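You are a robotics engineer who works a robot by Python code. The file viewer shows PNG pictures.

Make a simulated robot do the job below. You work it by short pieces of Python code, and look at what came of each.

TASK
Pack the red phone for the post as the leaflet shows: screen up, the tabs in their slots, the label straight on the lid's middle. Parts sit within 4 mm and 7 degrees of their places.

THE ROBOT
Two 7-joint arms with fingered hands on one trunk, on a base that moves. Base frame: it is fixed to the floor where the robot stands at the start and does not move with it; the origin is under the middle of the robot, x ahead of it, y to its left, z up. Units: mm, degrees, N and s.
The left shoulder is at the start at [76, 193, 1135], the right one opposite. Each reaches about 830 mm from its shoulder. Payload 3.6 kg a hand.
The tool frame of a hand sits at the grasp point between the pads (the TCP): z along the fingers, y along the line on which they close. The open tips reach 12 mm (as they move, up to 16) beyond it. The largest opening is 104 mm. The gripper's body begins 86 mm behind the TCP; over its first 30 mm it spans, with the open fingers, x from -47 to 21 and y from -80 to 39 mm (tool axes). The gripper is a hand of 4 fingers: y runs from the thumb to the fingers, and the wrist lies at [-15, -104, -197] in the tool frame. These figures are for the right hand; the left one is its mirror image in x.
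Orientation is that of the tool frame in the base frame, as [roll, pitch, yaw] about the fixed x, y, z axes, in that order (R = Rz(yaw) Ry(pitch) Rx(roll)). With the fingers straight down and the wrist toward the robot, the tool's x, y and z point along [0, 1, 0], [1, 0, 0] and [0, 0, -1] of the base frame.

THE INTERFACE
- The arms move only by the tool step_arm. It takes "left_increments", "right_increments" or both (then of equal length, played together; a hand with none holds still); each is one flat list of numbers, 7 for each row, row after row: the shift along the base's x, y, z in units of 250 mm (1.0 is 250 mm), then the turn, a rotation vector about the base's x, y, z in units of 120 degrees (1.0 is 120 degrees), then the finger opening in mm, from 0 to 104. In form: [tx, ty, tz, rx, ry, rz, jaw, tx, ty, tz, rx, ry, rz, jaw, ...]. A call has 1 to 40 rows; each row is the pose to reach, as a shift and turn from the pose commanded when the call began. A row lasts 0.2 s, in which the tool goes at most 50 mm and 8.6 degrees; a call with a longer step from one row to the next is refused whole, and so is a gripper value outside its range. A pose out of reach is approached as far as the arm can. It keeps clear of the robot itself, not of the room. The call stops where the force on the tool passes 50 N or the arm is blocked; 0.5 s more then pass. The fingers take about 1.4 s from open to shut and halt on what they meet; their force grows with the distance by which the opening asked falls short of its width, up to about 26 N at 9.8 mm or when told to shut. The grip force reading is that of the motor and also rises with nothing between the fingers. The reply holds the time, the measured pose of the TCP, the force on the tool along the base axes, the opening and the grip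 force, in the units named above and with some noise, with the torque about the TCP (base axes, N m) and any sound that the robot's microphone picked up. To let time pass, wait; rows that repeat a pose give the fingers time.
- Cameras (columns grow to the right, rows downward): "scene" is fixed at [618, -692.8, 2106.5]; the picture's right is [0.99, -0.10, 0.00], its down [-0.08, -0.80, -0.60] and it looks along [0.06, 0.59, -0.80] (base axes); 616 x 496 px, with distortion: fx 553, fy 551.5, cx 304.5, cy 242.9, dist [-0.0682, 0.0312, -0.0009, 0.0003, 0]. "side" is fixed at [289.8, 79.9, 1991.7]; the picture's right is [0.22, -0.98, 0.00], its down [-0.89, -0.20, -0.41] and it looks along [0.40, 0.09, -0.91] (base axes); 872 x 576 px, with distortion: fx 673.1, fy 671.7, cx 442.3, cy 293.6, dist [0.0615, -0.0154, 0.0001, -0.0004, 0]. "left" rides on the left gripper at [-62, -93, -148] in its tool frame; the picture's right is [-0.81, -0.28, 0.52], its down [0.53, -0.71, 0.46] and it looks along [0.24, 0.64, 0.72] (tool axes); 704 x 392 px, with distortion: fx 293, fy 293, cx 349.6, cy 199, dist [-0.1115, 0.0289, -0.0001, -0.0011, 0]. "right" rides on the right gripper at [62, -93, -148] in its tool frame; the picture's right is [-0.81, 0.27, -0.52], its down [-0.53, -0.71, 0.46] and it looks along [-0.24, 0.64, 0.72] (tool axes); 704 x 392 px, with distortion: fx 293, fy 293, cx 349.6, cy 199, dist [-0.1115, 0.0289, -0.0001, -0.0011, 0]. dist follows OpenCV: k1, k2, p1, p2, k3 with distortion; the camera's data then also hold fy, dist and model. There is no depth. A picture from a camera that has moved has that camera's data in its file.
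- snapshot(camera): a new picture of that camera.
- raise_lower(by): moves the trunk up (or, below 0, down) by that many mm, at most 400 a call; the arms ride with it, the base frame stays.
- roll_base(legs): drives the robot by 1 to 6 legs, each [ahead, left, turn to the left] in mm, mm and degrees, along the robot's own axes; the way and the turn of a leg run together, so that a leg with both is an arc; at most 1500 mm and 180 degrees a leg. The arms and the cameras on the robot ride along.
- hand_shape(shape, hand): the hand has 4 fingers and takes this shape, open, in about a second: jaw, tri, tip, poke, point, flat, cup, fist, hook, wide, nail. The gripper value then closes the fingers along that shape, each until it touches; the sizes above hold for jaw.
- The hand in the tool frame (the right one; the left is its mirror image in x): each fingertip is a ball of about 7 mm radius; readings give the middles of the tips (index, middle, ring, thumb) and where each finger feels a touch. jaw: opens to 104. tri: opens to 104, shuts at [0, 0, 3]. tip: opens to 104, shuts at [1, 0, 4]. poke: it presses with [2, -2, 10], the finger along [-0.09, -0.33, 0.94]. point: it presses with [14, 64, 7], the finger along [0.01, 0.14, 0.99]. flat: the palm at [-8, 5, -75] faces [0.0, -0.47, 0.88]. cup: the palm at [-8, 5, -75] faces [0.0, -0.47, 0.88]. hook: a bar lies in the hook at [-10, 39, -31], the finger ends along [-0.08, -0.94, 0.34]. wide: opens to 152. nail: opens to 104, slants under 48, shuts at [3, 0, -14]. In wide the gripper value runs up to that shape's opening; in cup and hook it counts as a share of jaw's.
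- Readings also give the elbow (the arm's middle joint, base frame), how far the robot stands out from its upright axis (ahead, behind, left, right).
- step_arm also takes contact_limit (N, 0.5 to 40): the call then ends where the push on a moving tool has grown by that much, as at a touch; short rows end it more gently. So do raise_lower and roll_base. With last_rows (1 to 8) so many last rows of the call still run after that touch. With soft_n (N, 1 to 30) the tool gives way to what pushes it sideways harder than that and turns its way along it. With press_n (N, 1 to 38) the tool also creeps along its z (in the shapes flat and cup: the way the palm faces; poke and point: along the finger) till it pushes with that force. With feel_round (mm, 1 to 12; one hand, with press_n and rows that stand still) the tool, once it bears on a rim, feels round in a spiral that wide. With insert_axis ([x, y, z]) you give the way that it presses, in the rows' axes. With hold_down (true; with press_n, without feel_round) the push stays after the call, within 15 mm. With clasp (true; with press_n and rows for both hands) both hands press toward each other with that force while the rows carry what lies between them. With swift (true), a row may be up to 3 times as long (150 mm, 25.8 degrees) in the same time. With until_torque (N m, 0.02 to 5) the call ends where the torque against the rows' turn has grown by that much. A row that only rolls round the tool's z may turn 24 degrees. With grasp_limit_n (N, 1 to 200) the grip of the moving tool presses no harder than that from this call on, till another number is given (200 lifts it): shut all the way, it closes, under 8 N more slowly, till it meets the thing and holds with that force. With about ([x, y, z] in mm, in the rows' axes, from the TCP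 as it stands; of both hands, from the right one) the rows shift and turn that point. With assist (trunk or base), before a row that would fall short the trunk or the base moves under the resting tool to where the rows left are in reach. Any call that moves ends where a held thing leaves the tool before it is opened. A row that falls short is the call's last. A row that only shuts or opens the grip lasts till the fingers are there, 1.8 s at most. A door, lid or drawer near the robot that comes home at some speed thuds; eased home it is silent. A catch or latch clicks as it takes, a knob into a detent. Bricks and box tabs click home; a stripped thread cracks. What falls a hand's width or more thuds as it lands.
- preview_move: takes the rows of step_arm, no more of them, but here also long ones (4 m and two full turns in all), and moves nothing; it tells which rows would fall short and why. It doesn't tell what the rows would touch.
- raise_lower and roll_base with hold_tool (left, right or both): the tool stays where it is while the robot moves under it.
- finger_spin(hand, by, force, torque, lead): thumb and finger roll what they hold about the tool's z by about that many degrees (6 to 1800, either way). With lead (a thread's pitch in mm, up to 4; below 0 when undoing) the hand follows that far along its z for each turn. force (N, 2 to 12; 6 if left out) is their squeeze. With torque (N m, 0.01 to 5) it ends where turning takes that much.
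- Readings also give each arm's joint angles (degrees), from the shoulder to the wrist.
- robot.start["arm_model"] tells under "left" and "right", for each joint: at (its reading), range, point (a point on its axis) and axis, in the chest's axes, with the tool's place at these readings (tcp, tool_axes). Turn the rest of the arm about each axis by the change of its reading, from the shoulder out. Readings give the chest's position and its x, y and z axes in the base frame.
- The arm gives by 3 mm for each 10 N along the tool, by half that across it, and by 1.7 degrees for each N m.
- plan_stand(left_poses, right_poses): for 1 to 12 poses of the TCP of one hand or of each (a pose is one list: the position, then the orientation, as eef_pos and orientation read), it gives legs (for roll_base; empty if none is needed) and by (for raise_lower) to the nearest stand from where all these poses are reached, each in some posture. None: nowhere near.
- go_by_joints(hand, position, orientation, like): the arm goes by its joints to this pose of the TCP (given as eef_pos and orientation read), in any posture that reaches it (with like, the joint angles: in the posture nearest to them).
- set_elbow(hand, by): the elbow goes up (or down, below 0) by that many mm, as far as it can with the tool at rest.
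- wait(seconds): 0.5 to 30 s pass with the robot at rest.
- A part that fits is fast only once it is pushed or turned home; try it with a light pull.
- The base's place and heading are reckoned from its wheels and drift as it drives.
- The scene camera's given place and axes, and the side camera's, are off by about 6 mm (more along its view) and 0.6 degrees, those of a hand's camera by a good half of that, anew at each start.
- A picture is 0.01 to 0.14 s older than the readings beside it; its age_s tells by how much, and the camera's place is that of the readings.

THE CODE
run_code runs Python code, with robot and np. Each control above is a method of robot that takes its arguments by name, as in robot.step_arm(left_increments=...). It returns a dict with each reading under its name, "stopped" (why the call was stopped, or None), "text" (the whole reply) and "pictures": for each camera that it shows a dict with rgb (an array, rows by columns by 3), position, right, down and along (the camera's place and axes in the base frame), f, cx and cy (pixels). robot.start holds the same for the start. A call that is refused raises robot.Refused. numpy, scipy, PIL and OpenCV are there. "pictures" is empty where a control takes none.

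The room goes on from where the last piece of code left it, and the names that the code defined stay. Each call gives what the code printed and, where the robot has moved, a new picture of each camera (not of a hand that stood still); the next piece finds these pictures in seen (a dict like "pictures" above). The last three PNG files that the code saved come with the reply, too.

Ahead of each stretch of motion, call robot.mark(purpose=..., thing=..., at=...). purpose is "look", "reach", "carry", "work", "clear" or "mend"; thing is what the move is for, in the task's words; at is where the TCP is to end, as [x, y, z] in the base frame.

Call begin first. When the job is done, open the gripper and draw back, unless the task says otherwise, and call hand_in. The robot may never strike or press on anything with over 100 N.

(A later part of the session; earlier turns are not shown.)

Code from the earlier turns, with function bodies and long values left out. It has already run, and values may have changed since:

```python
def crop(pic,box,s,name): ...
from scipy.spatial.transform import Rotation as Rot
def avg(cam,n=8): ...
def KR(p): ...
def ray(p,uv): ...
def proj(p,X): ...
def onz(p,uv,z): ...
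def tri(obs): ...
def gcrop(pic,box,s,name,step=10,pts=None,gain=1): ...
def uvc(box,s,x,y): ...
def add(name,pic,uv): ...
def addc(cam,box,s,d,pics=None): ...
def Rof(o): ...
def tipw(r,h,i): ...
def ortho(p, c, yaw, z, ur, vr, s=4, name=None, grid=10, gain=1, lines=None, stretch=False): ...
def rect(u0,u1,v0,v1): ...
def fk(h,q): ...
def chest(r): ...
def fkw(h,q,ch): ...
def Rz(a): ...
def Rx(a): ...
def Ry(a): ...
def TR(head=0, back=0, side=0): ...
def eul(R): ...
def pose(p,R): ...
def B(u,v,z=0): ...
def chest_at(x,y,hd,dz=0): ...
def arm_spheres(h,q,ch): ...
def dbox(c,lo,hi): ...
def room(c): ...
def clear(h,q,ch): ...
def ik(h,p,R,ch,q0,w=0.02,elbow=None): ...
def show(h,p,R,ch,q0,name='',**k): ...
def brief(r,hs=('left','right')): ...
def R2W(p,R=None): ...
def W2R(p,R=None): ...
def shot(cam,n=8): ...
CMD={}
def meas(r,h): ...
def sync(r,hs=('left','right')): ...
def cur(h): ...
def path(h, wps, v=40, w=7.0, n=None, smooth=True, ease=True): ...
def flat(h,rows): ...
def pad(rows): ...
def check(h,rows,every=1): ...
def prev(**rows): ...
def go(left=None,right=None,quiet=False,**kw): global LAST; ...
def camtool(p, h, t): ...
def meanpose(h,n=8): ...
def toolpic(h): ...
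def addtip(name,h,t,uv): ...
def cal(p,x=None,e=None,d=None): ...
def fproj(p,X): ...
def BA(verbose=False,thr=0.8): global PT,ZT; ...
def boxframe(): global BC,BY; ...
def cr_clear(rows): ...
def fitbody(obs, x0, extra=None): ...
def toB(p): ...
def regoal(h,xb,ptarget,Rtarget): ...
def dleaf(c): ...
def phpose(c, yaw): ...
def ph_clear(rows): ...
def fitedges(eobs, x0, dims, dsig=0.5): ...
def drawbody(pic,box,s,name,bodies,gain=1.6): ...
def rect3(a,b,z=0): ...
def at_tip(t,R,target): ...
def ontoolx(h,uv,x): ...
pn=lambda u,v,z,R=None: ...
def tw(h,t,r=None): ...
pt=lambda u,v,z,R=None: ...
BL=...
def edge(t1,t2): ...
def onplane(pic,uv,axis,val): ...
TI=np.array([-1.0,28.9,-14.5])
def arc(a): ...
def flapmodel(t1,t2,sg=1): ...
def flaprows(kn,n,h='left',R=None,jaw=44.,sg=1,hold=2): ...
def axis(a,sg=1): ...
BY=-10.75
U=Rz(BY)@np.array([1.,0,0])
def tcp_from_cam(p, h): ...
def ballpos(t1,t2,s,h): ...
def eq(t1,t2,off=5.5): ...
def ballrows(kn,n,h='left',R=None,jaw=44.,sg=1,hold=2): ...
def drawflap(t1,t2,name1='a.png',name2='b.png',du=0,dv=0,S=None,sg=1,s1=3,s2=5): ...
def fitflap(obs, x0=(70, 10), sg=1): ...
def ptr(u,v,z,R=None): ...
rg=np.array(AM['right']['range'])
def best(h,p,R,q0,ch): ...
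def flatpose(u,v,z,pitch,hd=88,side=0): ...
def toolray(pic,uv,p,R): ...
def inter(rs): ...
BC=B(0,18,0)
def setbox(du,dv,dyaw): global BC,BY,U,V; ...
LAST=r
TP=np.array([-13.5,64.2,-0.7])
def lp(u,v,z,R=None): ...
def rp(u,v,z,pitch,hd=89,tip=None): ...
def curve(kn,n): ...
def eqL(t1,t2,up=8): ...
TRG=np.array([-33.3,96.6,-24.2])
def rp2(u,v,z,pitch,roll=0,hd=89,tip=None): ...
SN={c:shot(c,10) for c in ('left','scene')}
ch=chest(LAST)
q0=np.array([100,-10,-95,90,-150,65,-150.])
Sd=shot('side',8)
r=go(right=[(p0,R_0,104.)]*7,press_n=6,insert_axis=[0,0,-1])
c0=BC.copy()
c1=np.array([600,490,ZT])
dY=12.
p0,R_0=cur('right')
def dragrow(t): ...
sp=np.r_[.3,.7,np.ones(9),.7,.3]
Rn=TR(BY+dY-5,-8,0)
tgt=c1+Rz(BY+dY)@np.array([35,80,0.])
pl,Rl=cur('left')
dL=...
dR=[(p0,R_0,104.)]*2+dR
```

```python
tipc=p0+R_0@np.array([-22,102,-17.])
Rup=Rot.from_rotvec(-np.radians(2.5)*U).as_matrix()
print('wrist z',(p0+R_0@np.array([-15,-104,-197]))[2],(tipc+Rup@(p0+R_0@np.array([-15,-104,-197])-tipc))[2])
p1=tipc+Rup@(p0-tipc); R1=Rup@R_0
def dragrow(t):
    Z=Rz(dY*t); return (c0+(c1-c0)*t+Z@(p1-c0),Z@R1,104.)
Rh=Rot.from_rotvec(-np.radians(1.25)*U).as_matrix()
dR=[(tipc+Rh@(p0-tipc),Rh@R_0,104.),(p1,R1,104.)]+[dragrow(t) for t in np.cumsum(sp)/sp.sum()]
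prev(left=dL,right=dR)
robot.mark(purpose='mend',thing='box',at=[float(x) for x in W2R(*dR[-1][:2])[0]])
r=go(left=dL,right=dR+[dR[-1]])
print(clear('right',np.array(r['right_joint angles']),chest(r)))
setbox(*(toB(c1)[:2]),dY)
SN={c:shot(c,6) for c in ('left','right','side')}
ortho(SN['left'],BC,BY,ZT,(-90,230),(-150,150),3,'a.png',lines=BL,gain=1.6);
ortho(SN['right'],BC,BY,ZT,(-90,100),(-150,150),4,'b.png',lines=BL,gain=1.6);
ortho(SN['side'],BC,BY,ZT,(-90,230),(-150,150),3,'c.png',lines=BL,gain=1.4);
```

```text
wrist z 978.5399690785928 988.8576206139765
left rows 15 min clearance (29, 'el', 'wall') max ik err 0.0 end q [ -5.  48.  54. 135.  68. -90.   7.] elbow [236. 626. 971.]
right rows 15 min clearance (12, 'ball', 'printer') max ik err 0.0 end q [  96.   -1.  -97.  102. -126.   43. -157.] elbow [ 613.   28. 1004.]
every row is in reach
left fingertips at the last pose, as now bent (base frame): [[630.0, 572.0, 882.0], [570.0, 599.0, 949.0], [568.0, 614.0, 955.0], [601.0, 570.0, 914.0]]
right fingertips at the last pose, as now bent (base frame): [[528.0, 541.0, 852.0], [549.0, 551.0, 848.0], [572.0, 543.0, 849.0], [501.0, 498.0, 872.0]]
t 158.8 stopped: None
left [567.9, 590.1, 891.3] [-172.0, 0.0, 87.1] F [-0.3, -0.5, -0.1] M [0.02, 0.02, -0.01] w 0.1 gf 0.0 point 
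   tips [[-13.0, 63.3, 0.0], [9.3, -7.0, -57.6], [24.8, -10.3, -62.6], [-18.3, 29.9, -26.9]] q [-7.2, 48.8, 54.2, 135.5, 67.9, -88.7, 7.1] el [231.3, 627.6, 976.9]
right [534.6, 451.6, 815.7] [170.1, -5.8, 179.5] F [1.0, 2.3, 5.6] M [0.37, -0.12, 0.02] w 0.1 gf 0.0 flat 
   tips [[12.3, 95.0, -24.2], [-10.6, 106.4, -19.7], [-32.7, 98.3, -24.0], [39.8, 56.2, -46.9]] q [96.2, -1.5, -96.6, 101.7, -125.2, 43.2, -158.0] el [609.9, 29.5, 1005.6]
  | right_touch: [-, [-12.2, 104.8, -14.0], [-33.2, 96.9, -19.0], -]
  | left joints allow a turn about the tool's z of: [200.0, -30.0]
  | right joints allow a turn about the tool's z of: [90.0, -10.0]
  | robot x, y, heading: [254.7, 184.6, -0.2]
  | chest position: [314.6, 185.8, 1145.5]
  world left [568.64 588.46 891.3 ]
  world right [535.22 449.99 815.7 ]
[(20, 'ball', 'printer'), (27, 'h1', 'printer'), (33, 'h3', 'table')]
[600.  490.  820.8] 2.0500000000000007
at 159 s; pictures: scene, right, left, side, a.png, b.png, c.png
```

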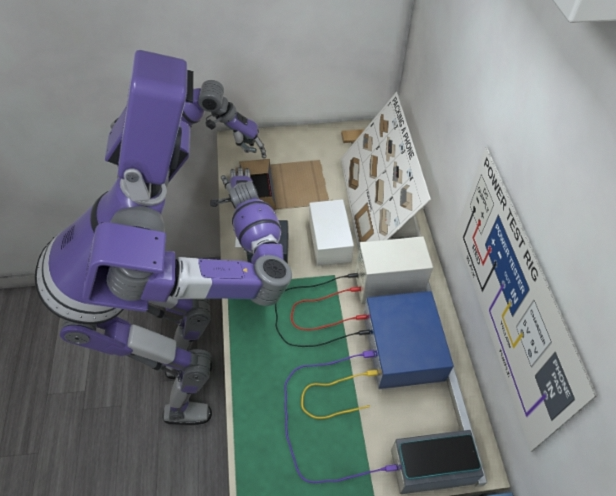

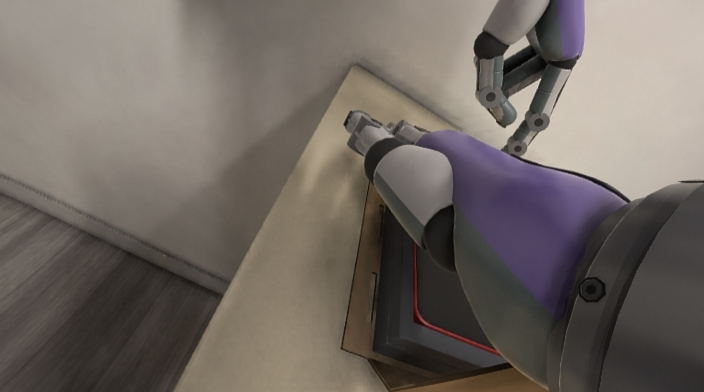

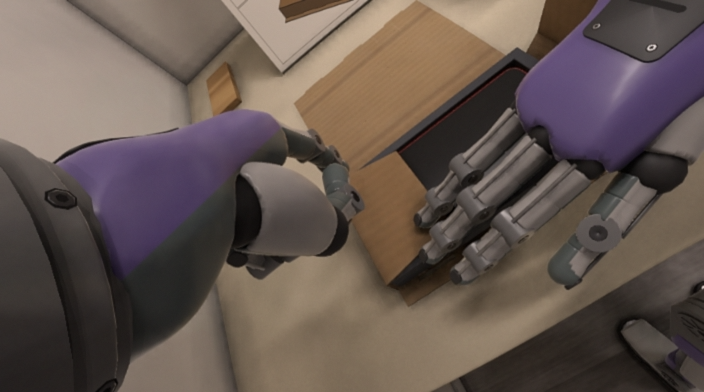

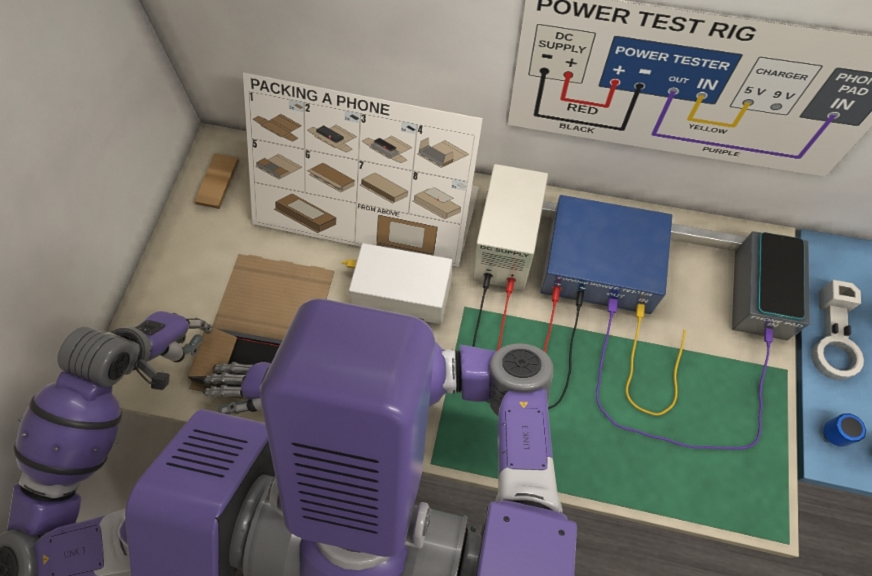

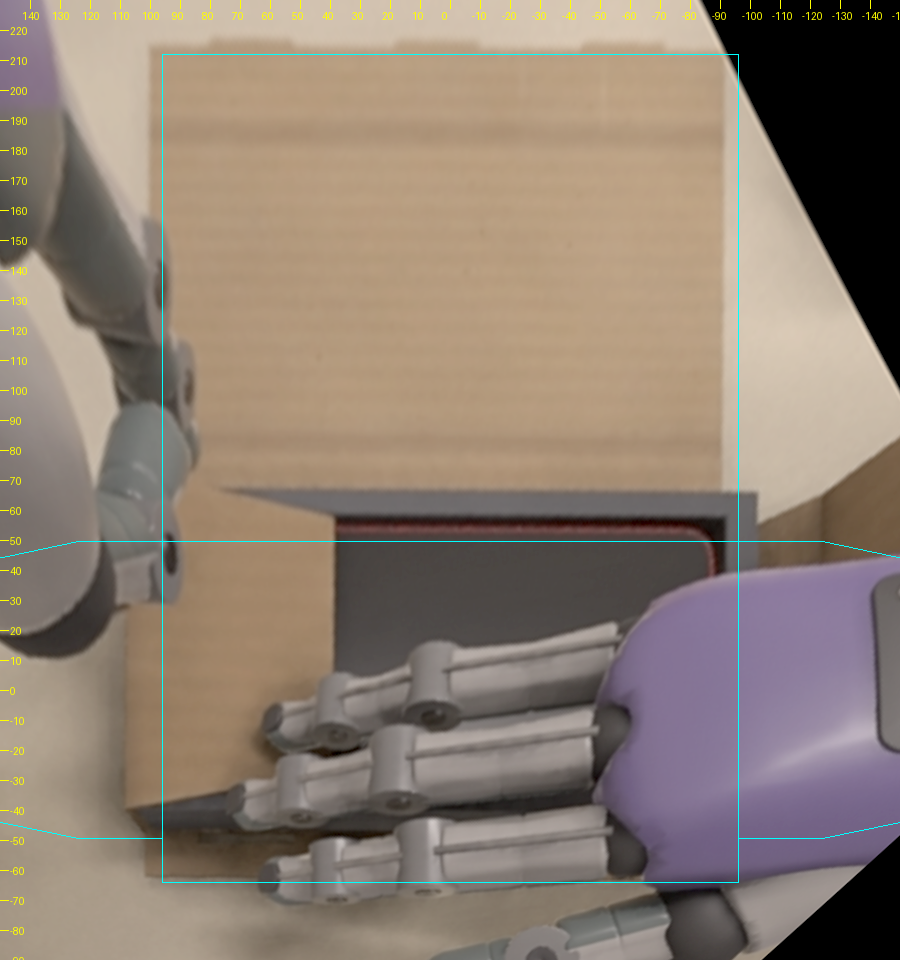

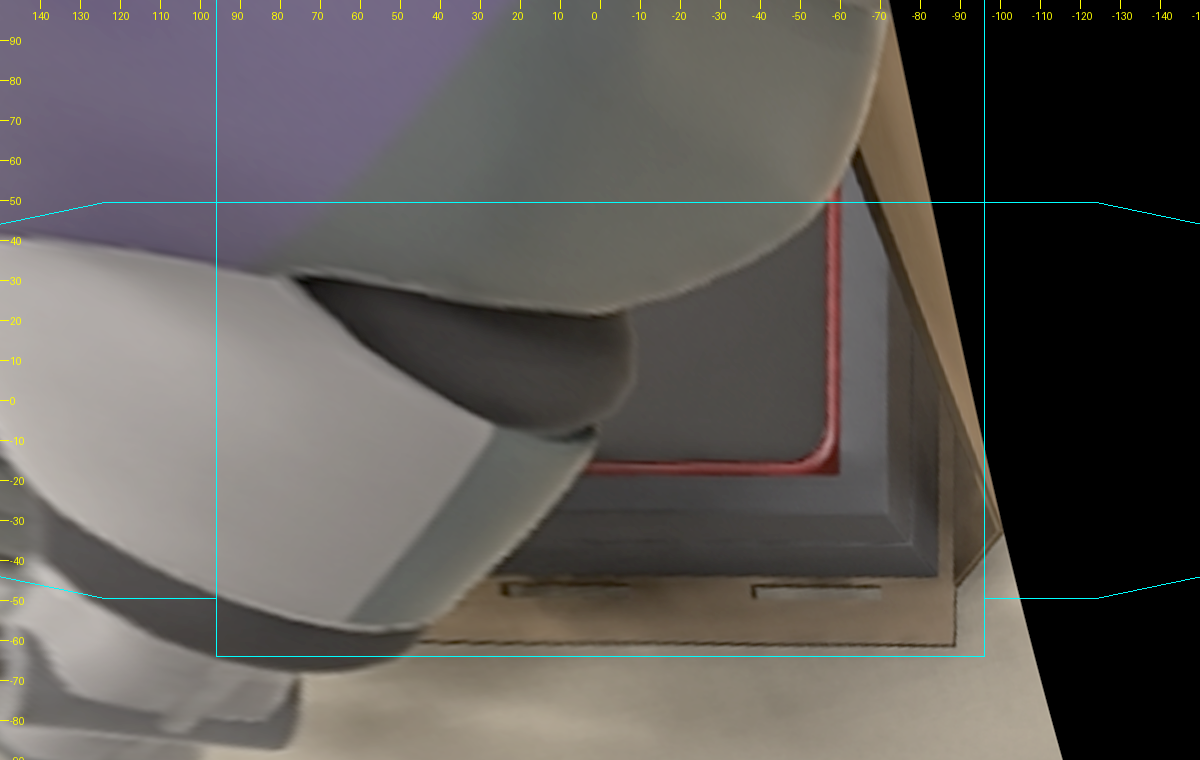

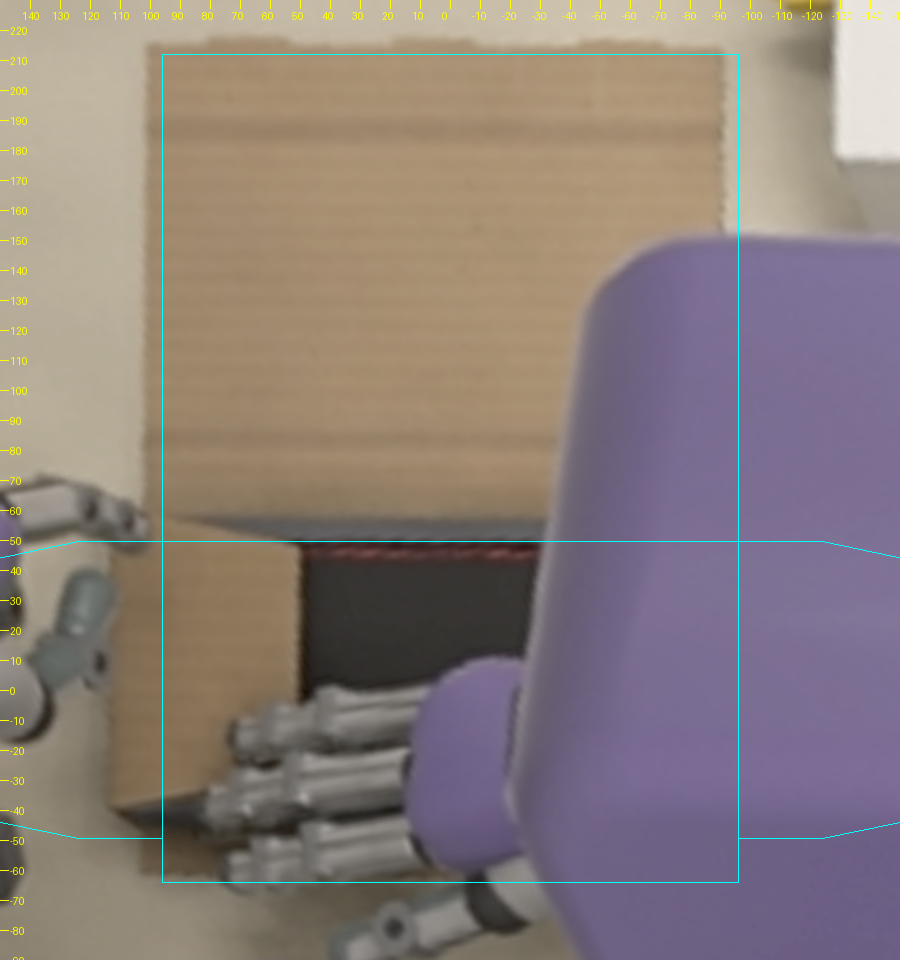

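```python
setbox(2.3,6.2,-0.3)
Rn=TR(BY-5,-8,0)
rows=path('left',[lp(33,75,48,Rn),lp(33,75,35,Rn)],v=8)
robot.mark(purpose='work',thing='left side flap',at=[float(x) for x in W2R(*rows[-1][:2])[0]])
r=go(left=rows,quiet=True); print(tw('left',TP))
r=go(left=[cur('left')+(104.,)]*5,press_n=6,insert_axis=[0,0,-1],hold_down=True)
print(tw('left',TP),r['left_mean force'])
SN={c:shot(c,6) for c in ('left','scene')}
xr2=(55,38)
drawbody(SN['left'],(250,0,704,330),2.5,'a.png',[(B(0,0,0),Rz(BY),L,'cyan') for L in flapmodel(91,90,1)+flapmodel(*xr2,-1)])
```

```text
[602.08 496.28 820.8 ] 1.7500000000000007
[32.68 75.34 34.05]
t 161.8 stopped: None
left [568.6, 589.9, 863.2] [-172.7, -0.1, 86.6] F [-1.3, 0.9, 6.3] M [-0.06, -0.35, 0.01] w 0.1 gf 0.1 point 
   tips [[-14.7, 61.2, 0.2], [9.3, -7.0, -57.6], [24.8, -10.3, -62.6], [-18.3, 29.9, -26.9]] q [-8.3, 45.8, 50.4, 134.2, 64.1, -84.0, 3.9] el [219.9, 619.7, 968.3]
  | left_touch: [[-10.4, 68.1, 5.3], -, -, -]
  | right_touch: [-, [-12.1, 105.0, -13.7], [-33.3, 97.0, -19.0], -]
  | left joints allow a turn about the tool's z of: [200.0, -60.0]
  | robot x, y, heading: [254.7, 184.6, -0.2]
  | chest position: [314.2, 185.3, 1145.6]
  world left [569.34 588.26 863.2 ]
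[32.37 73.73 34.91] [-1.03, 0.35, 4.71]
at 162 s; pictures: scene, left, side, a.png
```

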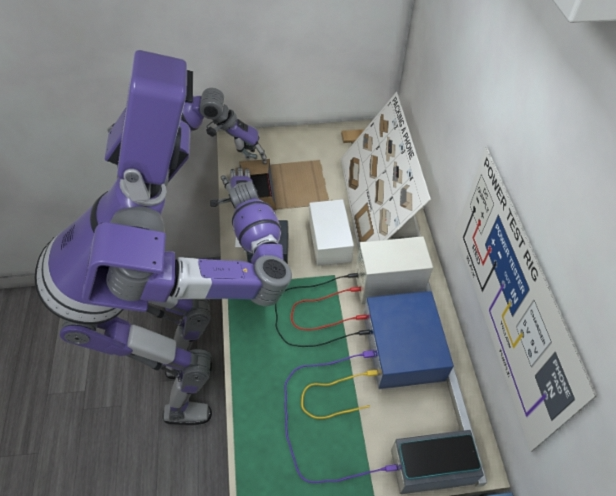

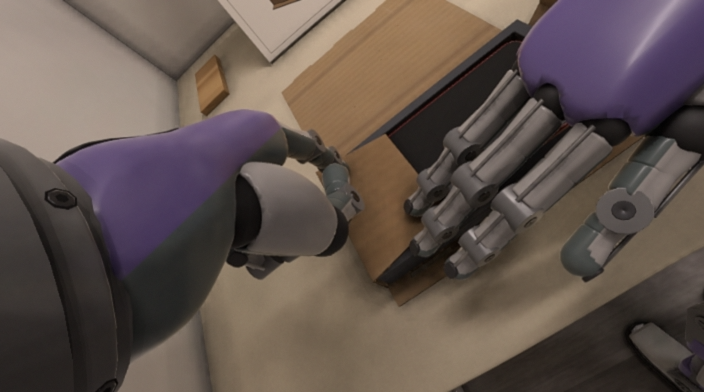

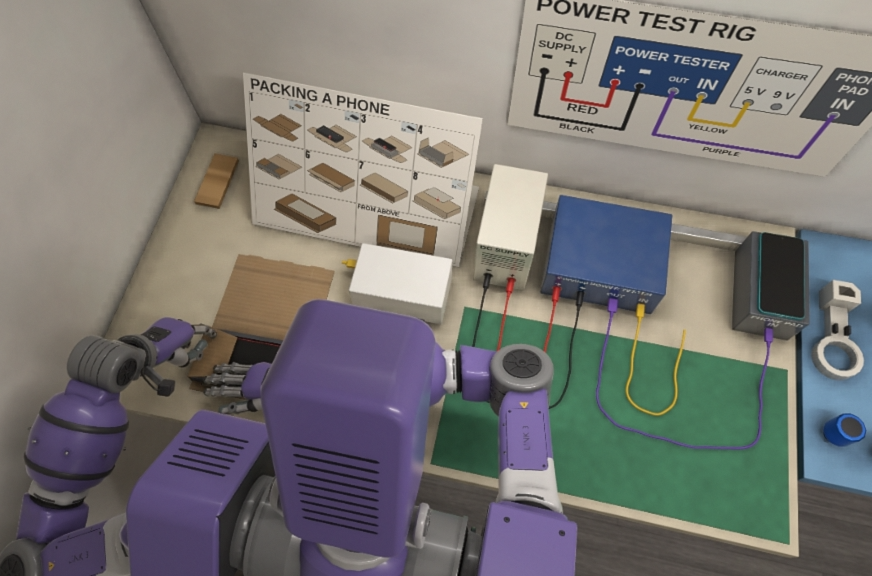

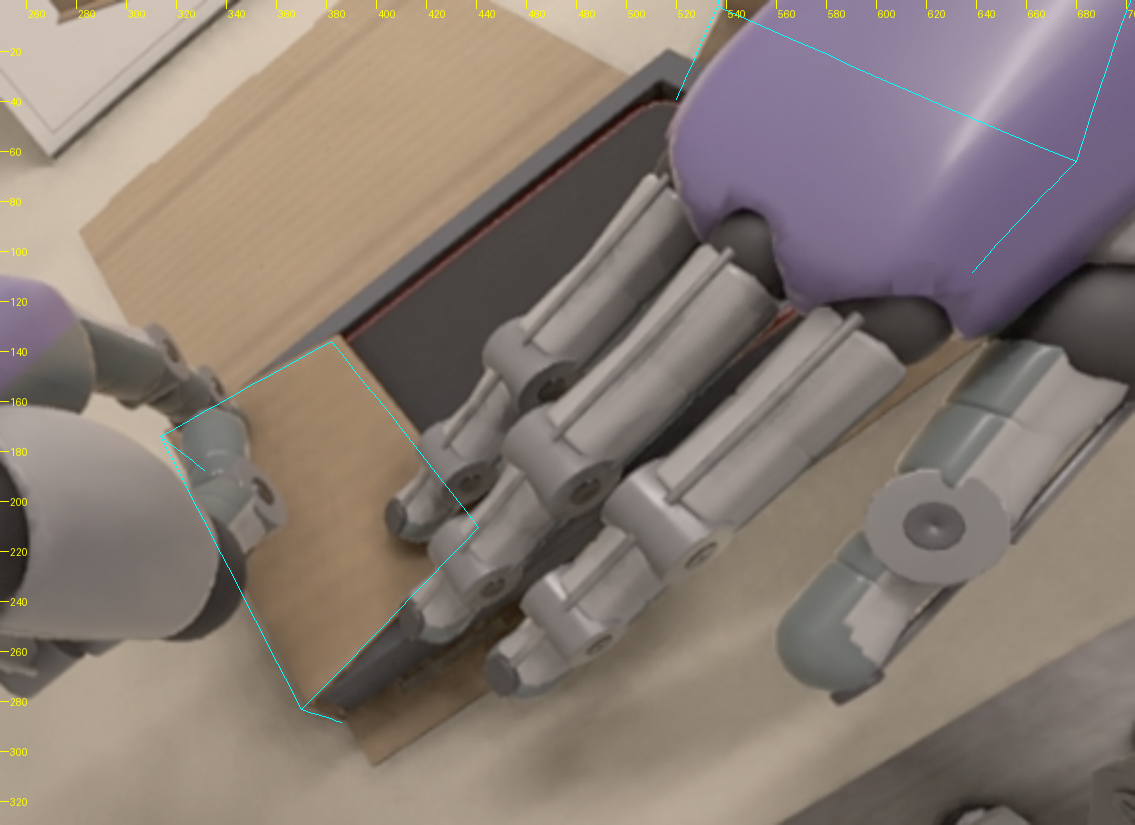

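```python
sync(LAST,['right']); p0,R_0=cur('right')
TTW=np.array([0,-59.8,2.5]); TIW=np.array([1,58.,2.5])
RH=TR(BY+90,0,-31)
def rt(u,v,z,R=None): R=RH if R is None else R; return (at_tip(TTW,R,B(u,v,z)),R,104.)
Rm=TR(BY+90,0,-20)
up=path('right',[(p0+[0,0,25],R_0,104),rt(-40,-128,104,Rm)],v=20,w=5)
kR=[(55,38,32,15),(55,38,31,10.5),(74,47,30,9.5),(91,56,29,9.5),(93,73,27,10),(92,90,24,10.5)]
dn=path('right',[rt(-40,-128,104,Rm)],n=1)
fold=[rt(-34,-131,88,TR(BY+90,0,-24)),rt(-31,-131,70,TR(BY+90,0,-28)),rt(-30,-129,58)]+[rt(-30,-ballpos(*k)[0],ballpos(*k)[1]) for k in curve(kR,12)]
for a in fold: print(toB(a[0]+a[1]@TTW).round(0),toB(a[0]+a[1]@TIW).round(0))
prev(right=up+fold)
```

```text
[ -34. -131.   88.] [-35. -13.  88.]
[ -31. -131.   70.] [-32. -13.  70.]
[ -30. -129.   58.] [-31. -11.  57.]
[ -30. -123.   54.] [-31.  -6.  54.]
[ -30. -122.   54.] [-31.  -4.  53.]
[ -30. -118.   54.] [-31.  -1.  54.]
[ -30. -107.   57.] [-31.  11.  56.]
[-30. -95.  56.] [-31.  23.  56.]
[-30. -85.  54.] [-31.  33.  54.]
[-30. -78.  51.] [-31.  40.  51.]
[-30. -75.  48.] [-31.  43.  48.]
[-30. -73.  45.] [-31.  45.  45.]
[-30. -71.  42.] [-31.  46.  41.]
[-30. -71.  39.] [-31.  47.  39.]
[-30. -72.  37.] [-31.  46.  36.]
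right rows 23 min clearance (30, 'ball', 'printer') max ik err 0.0 end q [ 110.  -19. -103.  101. -147.   67. -148.] elbow [ 611.  119. 1077.]
every row is in reach
right fingertips at the last pose, as now bent (base frame): [[546.0, 579.0, 869.0], [568.0, 590.0, 877.0], [584.0, 582.0, 892.0], [511.0, 539.0, 875.0]]
at 162 s; pictures: scene, side
```

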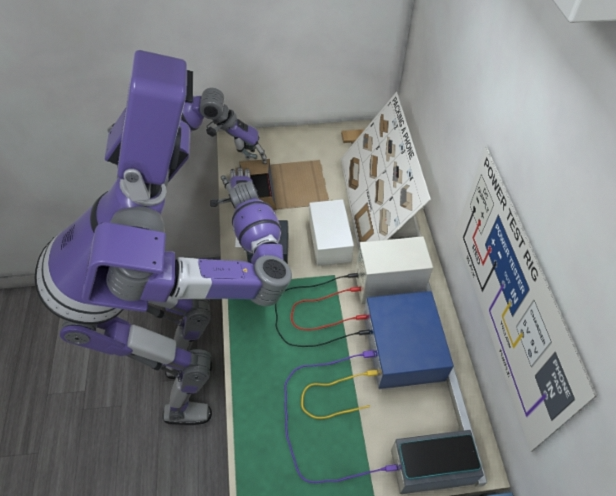

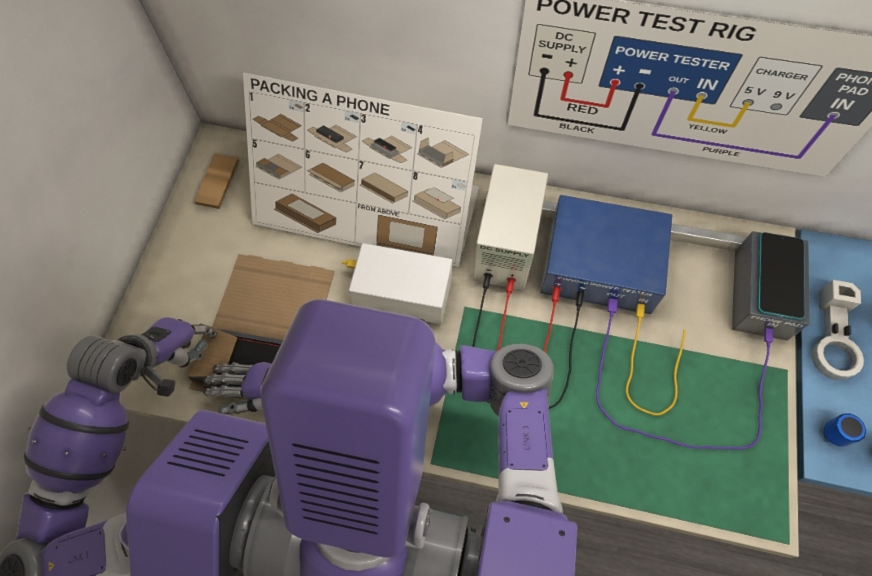

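```python
robot.mark(purpose='mend',thing='right side flap',at=[float(x) for x in W2R(*fold[2][:2])[0]])
r=go(right=up,quiet=True)
r=robot.hand_shape(shape='tip',hand='right'); LAST=r; CMD['right'][2]=104; brief(r)
print(tw('right',TTW),tw('right',r['right_fingertips'][3]),tw('right',r['right_fingertips'][0]),tw('left',TP))
SN={c:shot(c,6) for c in ('left','right')}
bod=[(B(0,0,0),Rz(BY),L,'cyan') for L in flapmodel(91,90,1)+flapmodel(*xr2,-1)]
drawbody(SN['left'],(250,0,704,330),2.5,'a.png',bod); drawbody(SN['right'],(150,60,520,392),3,'b.png',bod)
```

```text
t 165.5 stopped: None
left [568.8, 590.1, 863.3] [-172.8, -0.1, 86.7] F [-1.0, 0.0, 6.5] M [-0.1, -0.39, 0.0] w 0.0 gf 0.1 point 
   tips [[-14.7, 61.2, 0.2], [9.3, -7.0, -57.6], [24.8, -10.3, -62.6], [-18.3, 29.9, -26.9]] q [-8.3, 45.8, 50.4, 134.2, 64.1, -84.0, 3.9] el [220.7, 616.6, 964.5]
right [561.3, 426.5, 923.0] [-179.2, 19.7, -178.3] F [0.1, 0.2, 0.6] M [0.0, 0.02, 0.0] w 97.9 gf 0.0 tip 
   tips [[0.0, 56.2, 3.3], [-9.1, -2.9, -42.6], [-24.5, -6.5, -52.1], [6.0, -54.2, 3.3]] q [116.7, -7.6, -91.6, 113.3, -128.3, 67.8, -150.7] el [635.4, 60.3, 1115.5]
  | left_touch: [[-11.0, 68.6, 4.5], -, -, -]
  | robot x, y, heading: [254.7, 184.6, -0.2]
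  | chest position: [314.3, 185.5, 1145.6]
[ -41.88 -129.98  100.63] [ -47.23 -124.38   97.78] [-40.87 -14.    98.35] [32.62 74.03 35.12]
at 168 s; pictures: scene, right, left, side, a.png, b.png
```

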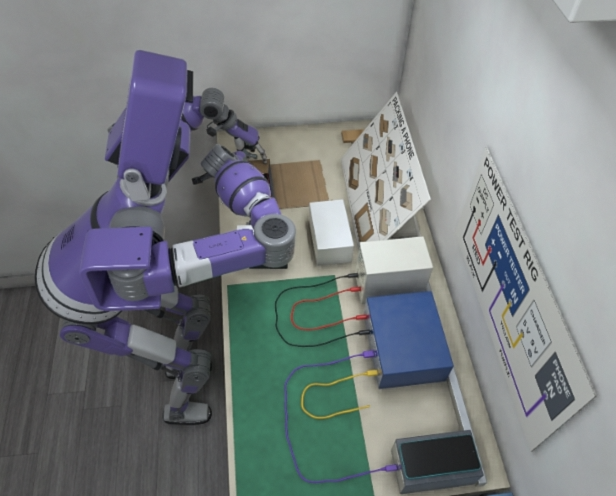

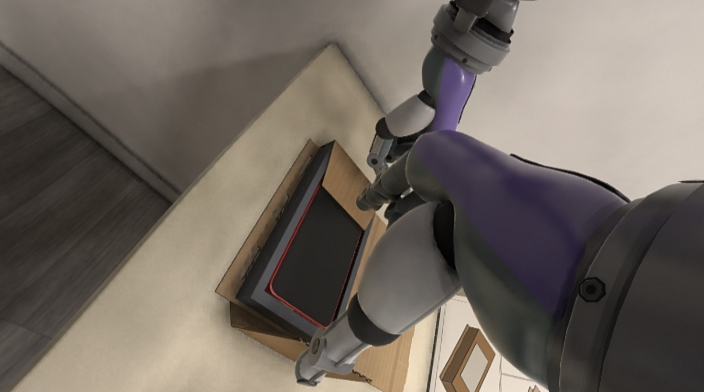

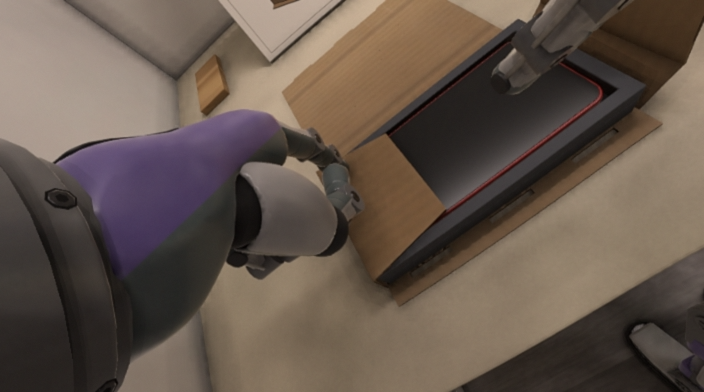

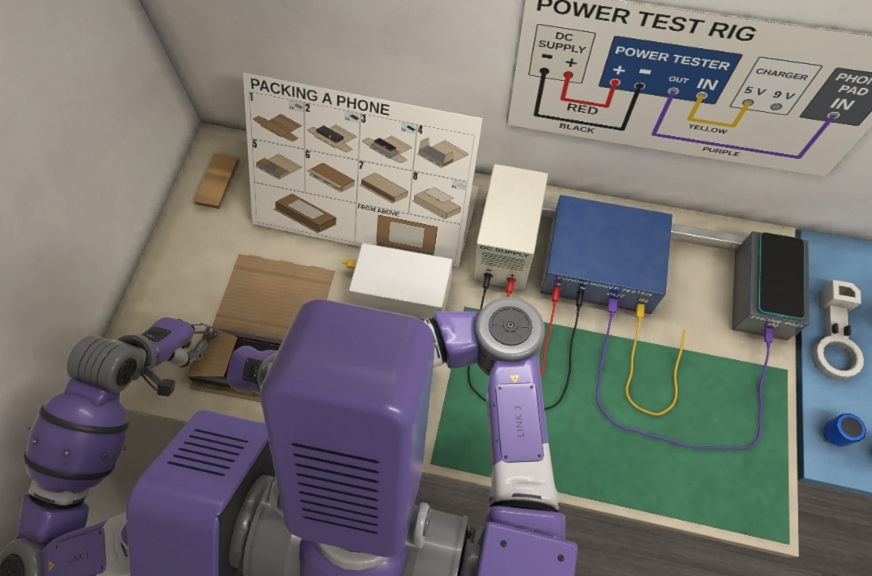

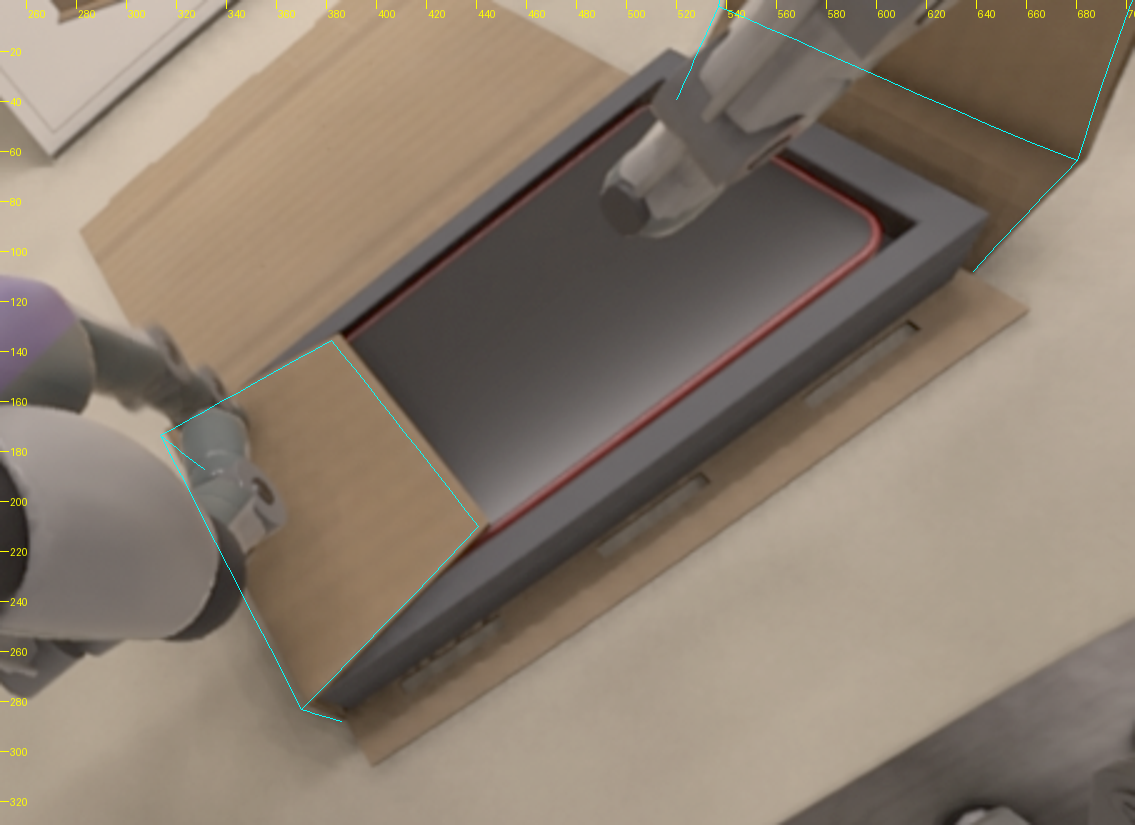

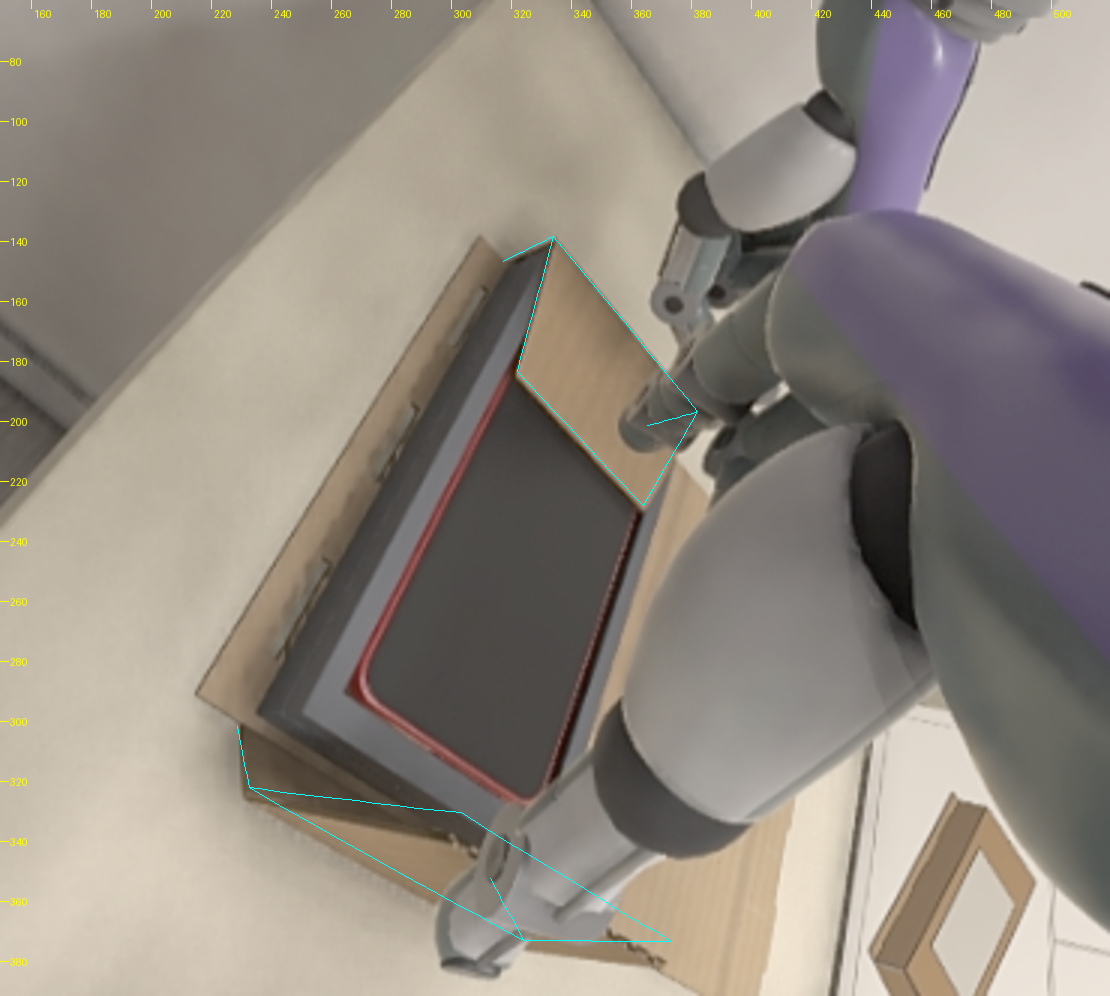

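```python
sync(LAST,['right'])
kR=[(50,39,32,15),(52,39,31,10.5),(73,47,30,9.5),(91,56,29,9.5),(93,73,27,10),(92,90,24,10.5)]
fold=[rt(-38,-134,94,TR(BY+90,0,-22)),rt(-34,-135,82,TR(BY+90,0,-25)),rt(-31,-135,68,TR(BY+90,0,-28)),rt(-30,-133,57)]+[rt(-30,-ballpos(*k)[0],ballpos(*k)[1]) for k in curve(kR,13)]
prev(right=fold)
robot.mark(purpose='work',thing='right side flap',at=[float(x) for x in W2R(*fold[-1][:2])[0]])
r=go(right=fold+[fold[-1]])
print(tw('right',r['right_fingertips'][3]),tw('right',r['right_fingertips'][0]),tw('left',TP))
SN={c:shot(c,6) for c in ('left','right')}
bod=[(B(0,0,0),Rz(BY),L,'cyan') for L in flapmodel(91,90,1)+flapmodel(91,90,-1)]
drawbody(SN['left'],(250,0,704,330),2.5,'a.png',bod); drawbody(SN['right'],(150,60,520,392),3,'b.png',bod)
```

```text
right rows 17 min clearance (75, 'h3', 'table') max ik err 0.0 end q [ 110.  -19. -103.  101. -147.   66. -148.] elbow [ 611.  119. 1078.]
every row is in reach
right fingertips at the last pose, as now bent (base frame): [[572.0, 541.0, 858.0], [555.0, 481.0, 905.0], [565.0, 478.0, 921.0], [575.0, 426.0, 859.0]]
t 173.5 stopped: None
right [571.0, 486.3, 859.9] [-179.7, 31.4, -178.0] F [-0.6, -0.5, 2.1] M [-0.08, -0.03, -0.02] w 100.0 gf 0.1 tip 
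   tips [[-0.2, 54.6, 3.4], [-8.9, -3.7, -46.8], [-25.3, -7.2, -55.7], [0.7, -59.7, 1.9]] q [101.0, -17.8, -97.4, 100.7, -151.2, 71.6, -157.2] el [600.9, 113.2, 1033.3]
  | left_touch: [[-10.5, 68.5, 5.5], -, -, -]
  | right_touch: [-, -, -, [2.3, -59.2, 6.4]]
  | right joints allow a turn about the tool's z of: [20.0, -20.0]
  | robot x, y, heading: [254.7, 184.6, -0.2]
  | chest position: [314.5, 185.5, 1145.0]
  world right [571.65 484.66 859.9 ]
[-30.33 -70.39  37.38] [-28.87  43.91  36.05] [32.72 74.03 34.72]
at 174 s; pictures: scene, right, left, side, a.png, b.png
```

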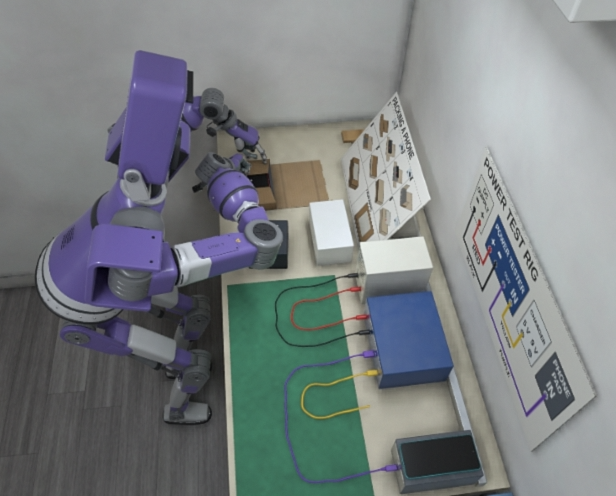

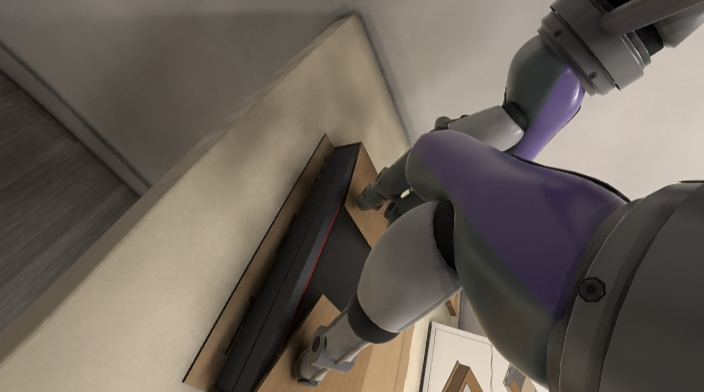

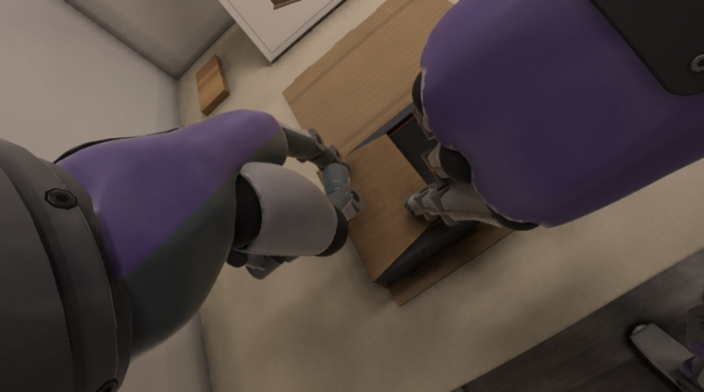

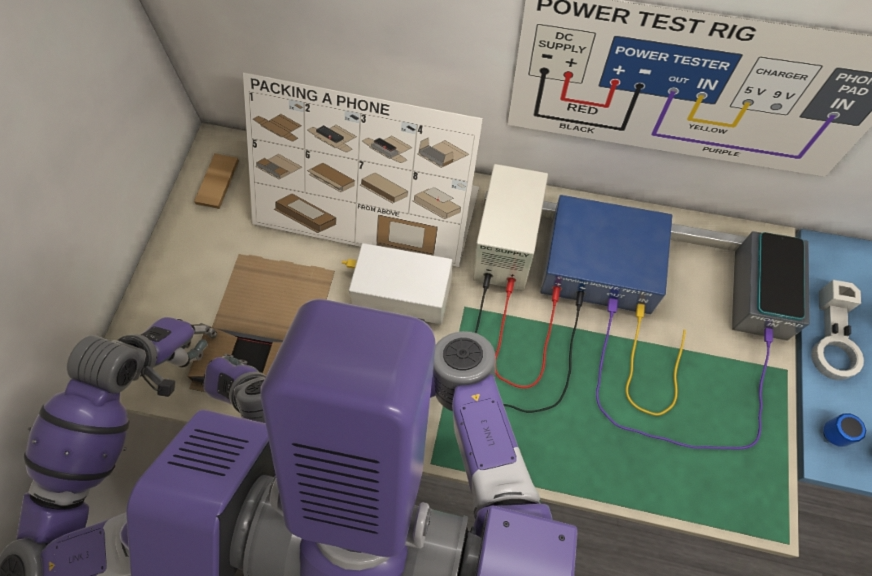

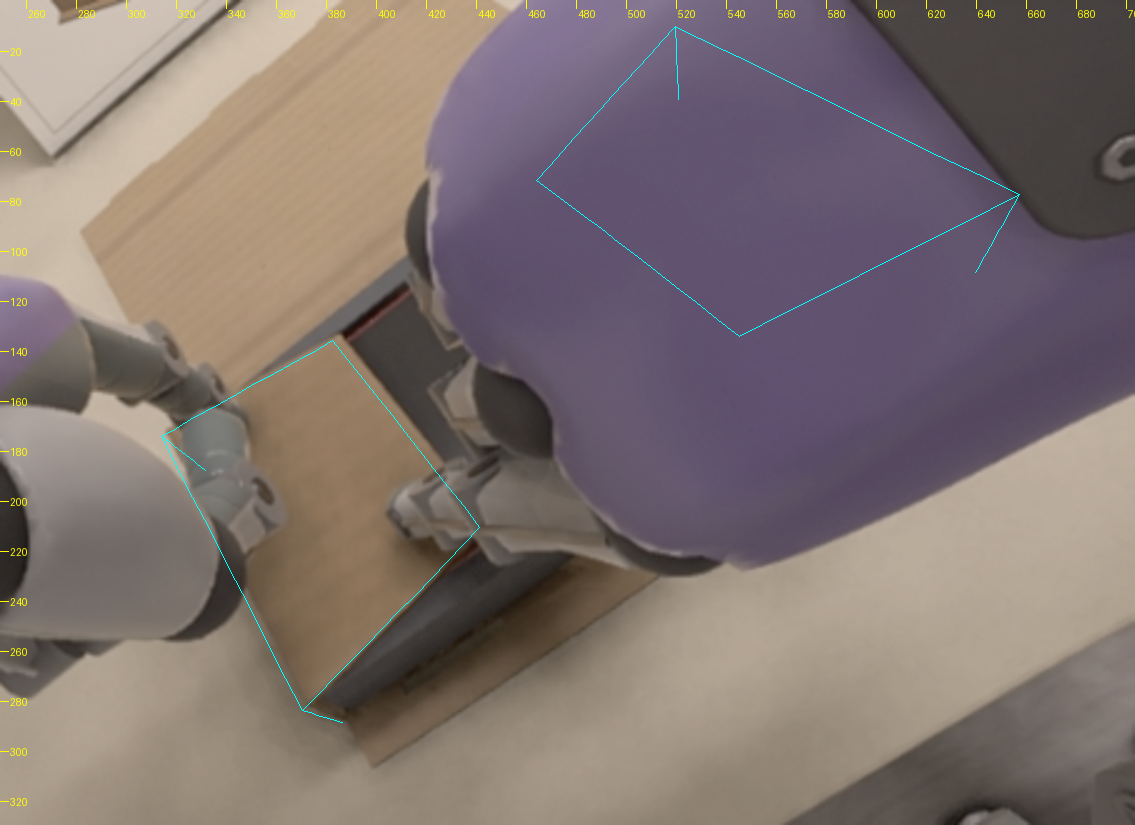

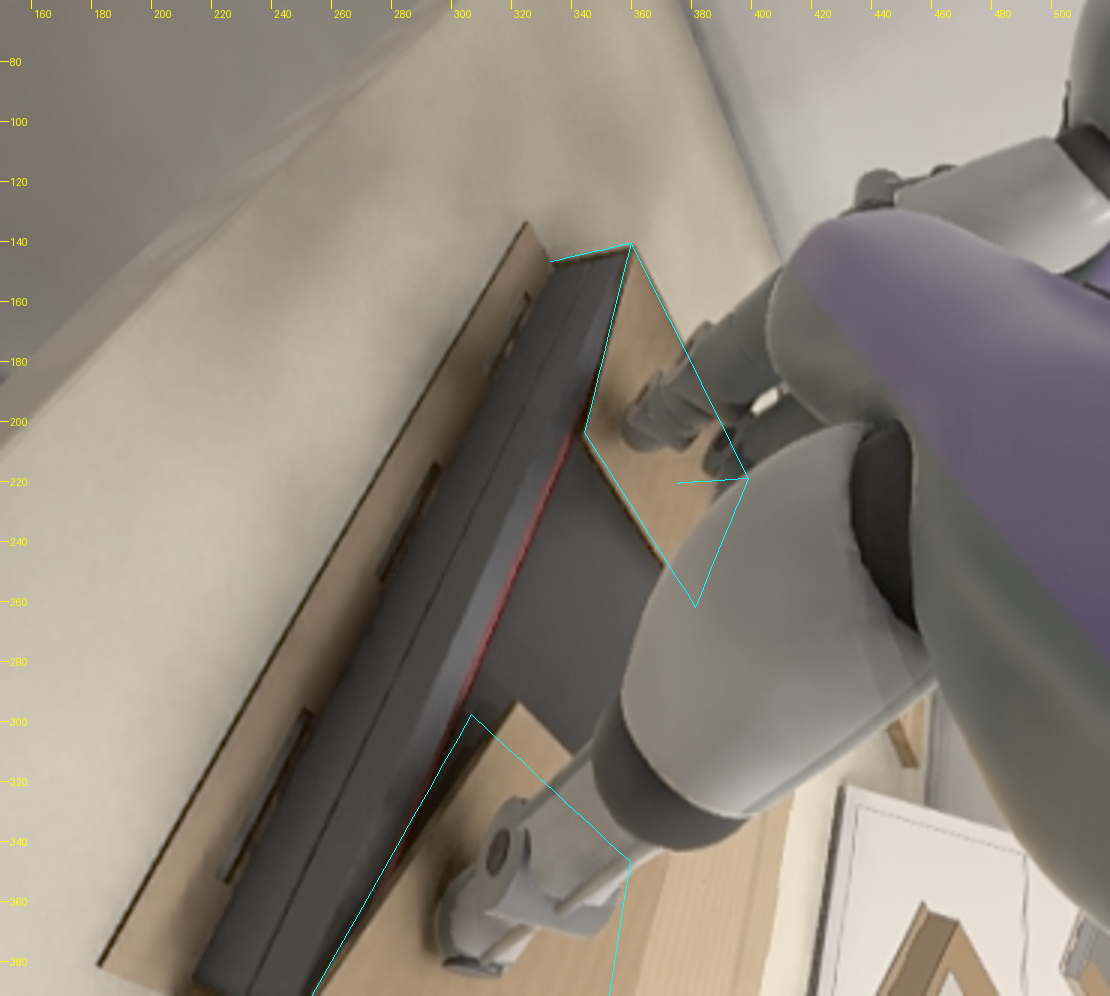

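```python
p0,R_0=cur('right')
r=go(right=[(p0,R_0,104.)]*6,press_n=14,insert_axis=[0,0,-1],hold_down=True)
print(tw('right',r['right_fingertips'][3]),tw('right',r['right_fingertips'][0]),[None if t is None else tw('right',t).round(1) for t in r['right_touch']],r['right_mean force'])
sync(r,['left']); pl,Rl=cur('left')
RL=TR(BY,-3,0)
rows=path('left',[(pl+[0,0,22]+U*6,Rl,104),(B(80,70,70),TR(BY-2,-5,0),104),(B(180,0,50),RL,104)],v=30)
prev(left=rows)
q=np.array(LAST['left_joint angles'])
for u,z,bk in [(219,7,-3),(185,100,-3)]:
    R=TR(BY,bk,0); q,e=ik('left',at_tip(TI,R,B(u,-4,z)),R,chest(LAST),q); print(q.round(0),e,clear('left',q,chest(LAST)))
```

```text
t 175.2 stopped: None
right [571.2, 484.2, 855.2] [-179.4, 31.5, -178.0] F [0.0, -2.1, 14.7] M [-0.47, -0.05, -0.14] w 96.5 gf 0.1 tip 
   tips [[0.4, 59.4, 1.2], [-8.9, -3.7, -46.8], [-25.3, -7.2, -55.7], [-2.0, -59.3, 0.7]] q [100.7, -18.1, -98.2, 100.2, -151.6, 71.6, -156.8] el [598.0, 115.6, 1033.8]
  | left_touch: [[-10.8, 68.3, 5.5], -, -, -]
  | right_touch: [[2.8, 61.2, 6.6], -, -, [2.3, -65.9, 7.3]]
  | right joints allow a turn about the tool's z of: [20.0, -20.0]
  | robot x, y, heading: [254.8, 184.6, -0.2]
  | chest position: [314.1, 184.9, 1145.0]
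  world right [571.85 482.56 855.2 ]
[-28.68 -72.08  35.37] [-30.23  46.6   32.63] [array([-29.5,  48.3,  26.8]), None, None, array([-28.9, -78.8,  27.6])] [-0.9, -0.39, 9.74]
left rows 10 min clearance (31, 'el', 'wall') max ik err 0.0 end q [ 55.  54. -16. 112.  46. -83.  29.] elbow [439. 625. 975.]
every row is in reach
left fingertips at the last pose, as now bent (base frame): [[844.0, 493.0, 864.0], [778.0, 515.0, 924.0], [774.0, 530.0, 931.0], [813.0, 488.0, 892.0]]
[ 47.  30.   1. 107.  28. -88.   9.] 0.015950765222581164 [(5, 'el', 'table'), (36, 'h3', 'table'), (39, 'fa', 'table')]
[  53.   34.    5.  119.   35. -105.   14.] 0.0028780865080839436 [(20, 'el', 'table'), (90, 'fa', 'table'), (129, 'h3', 'table')]
at 177 s; pictures: scene, right, left, side
```

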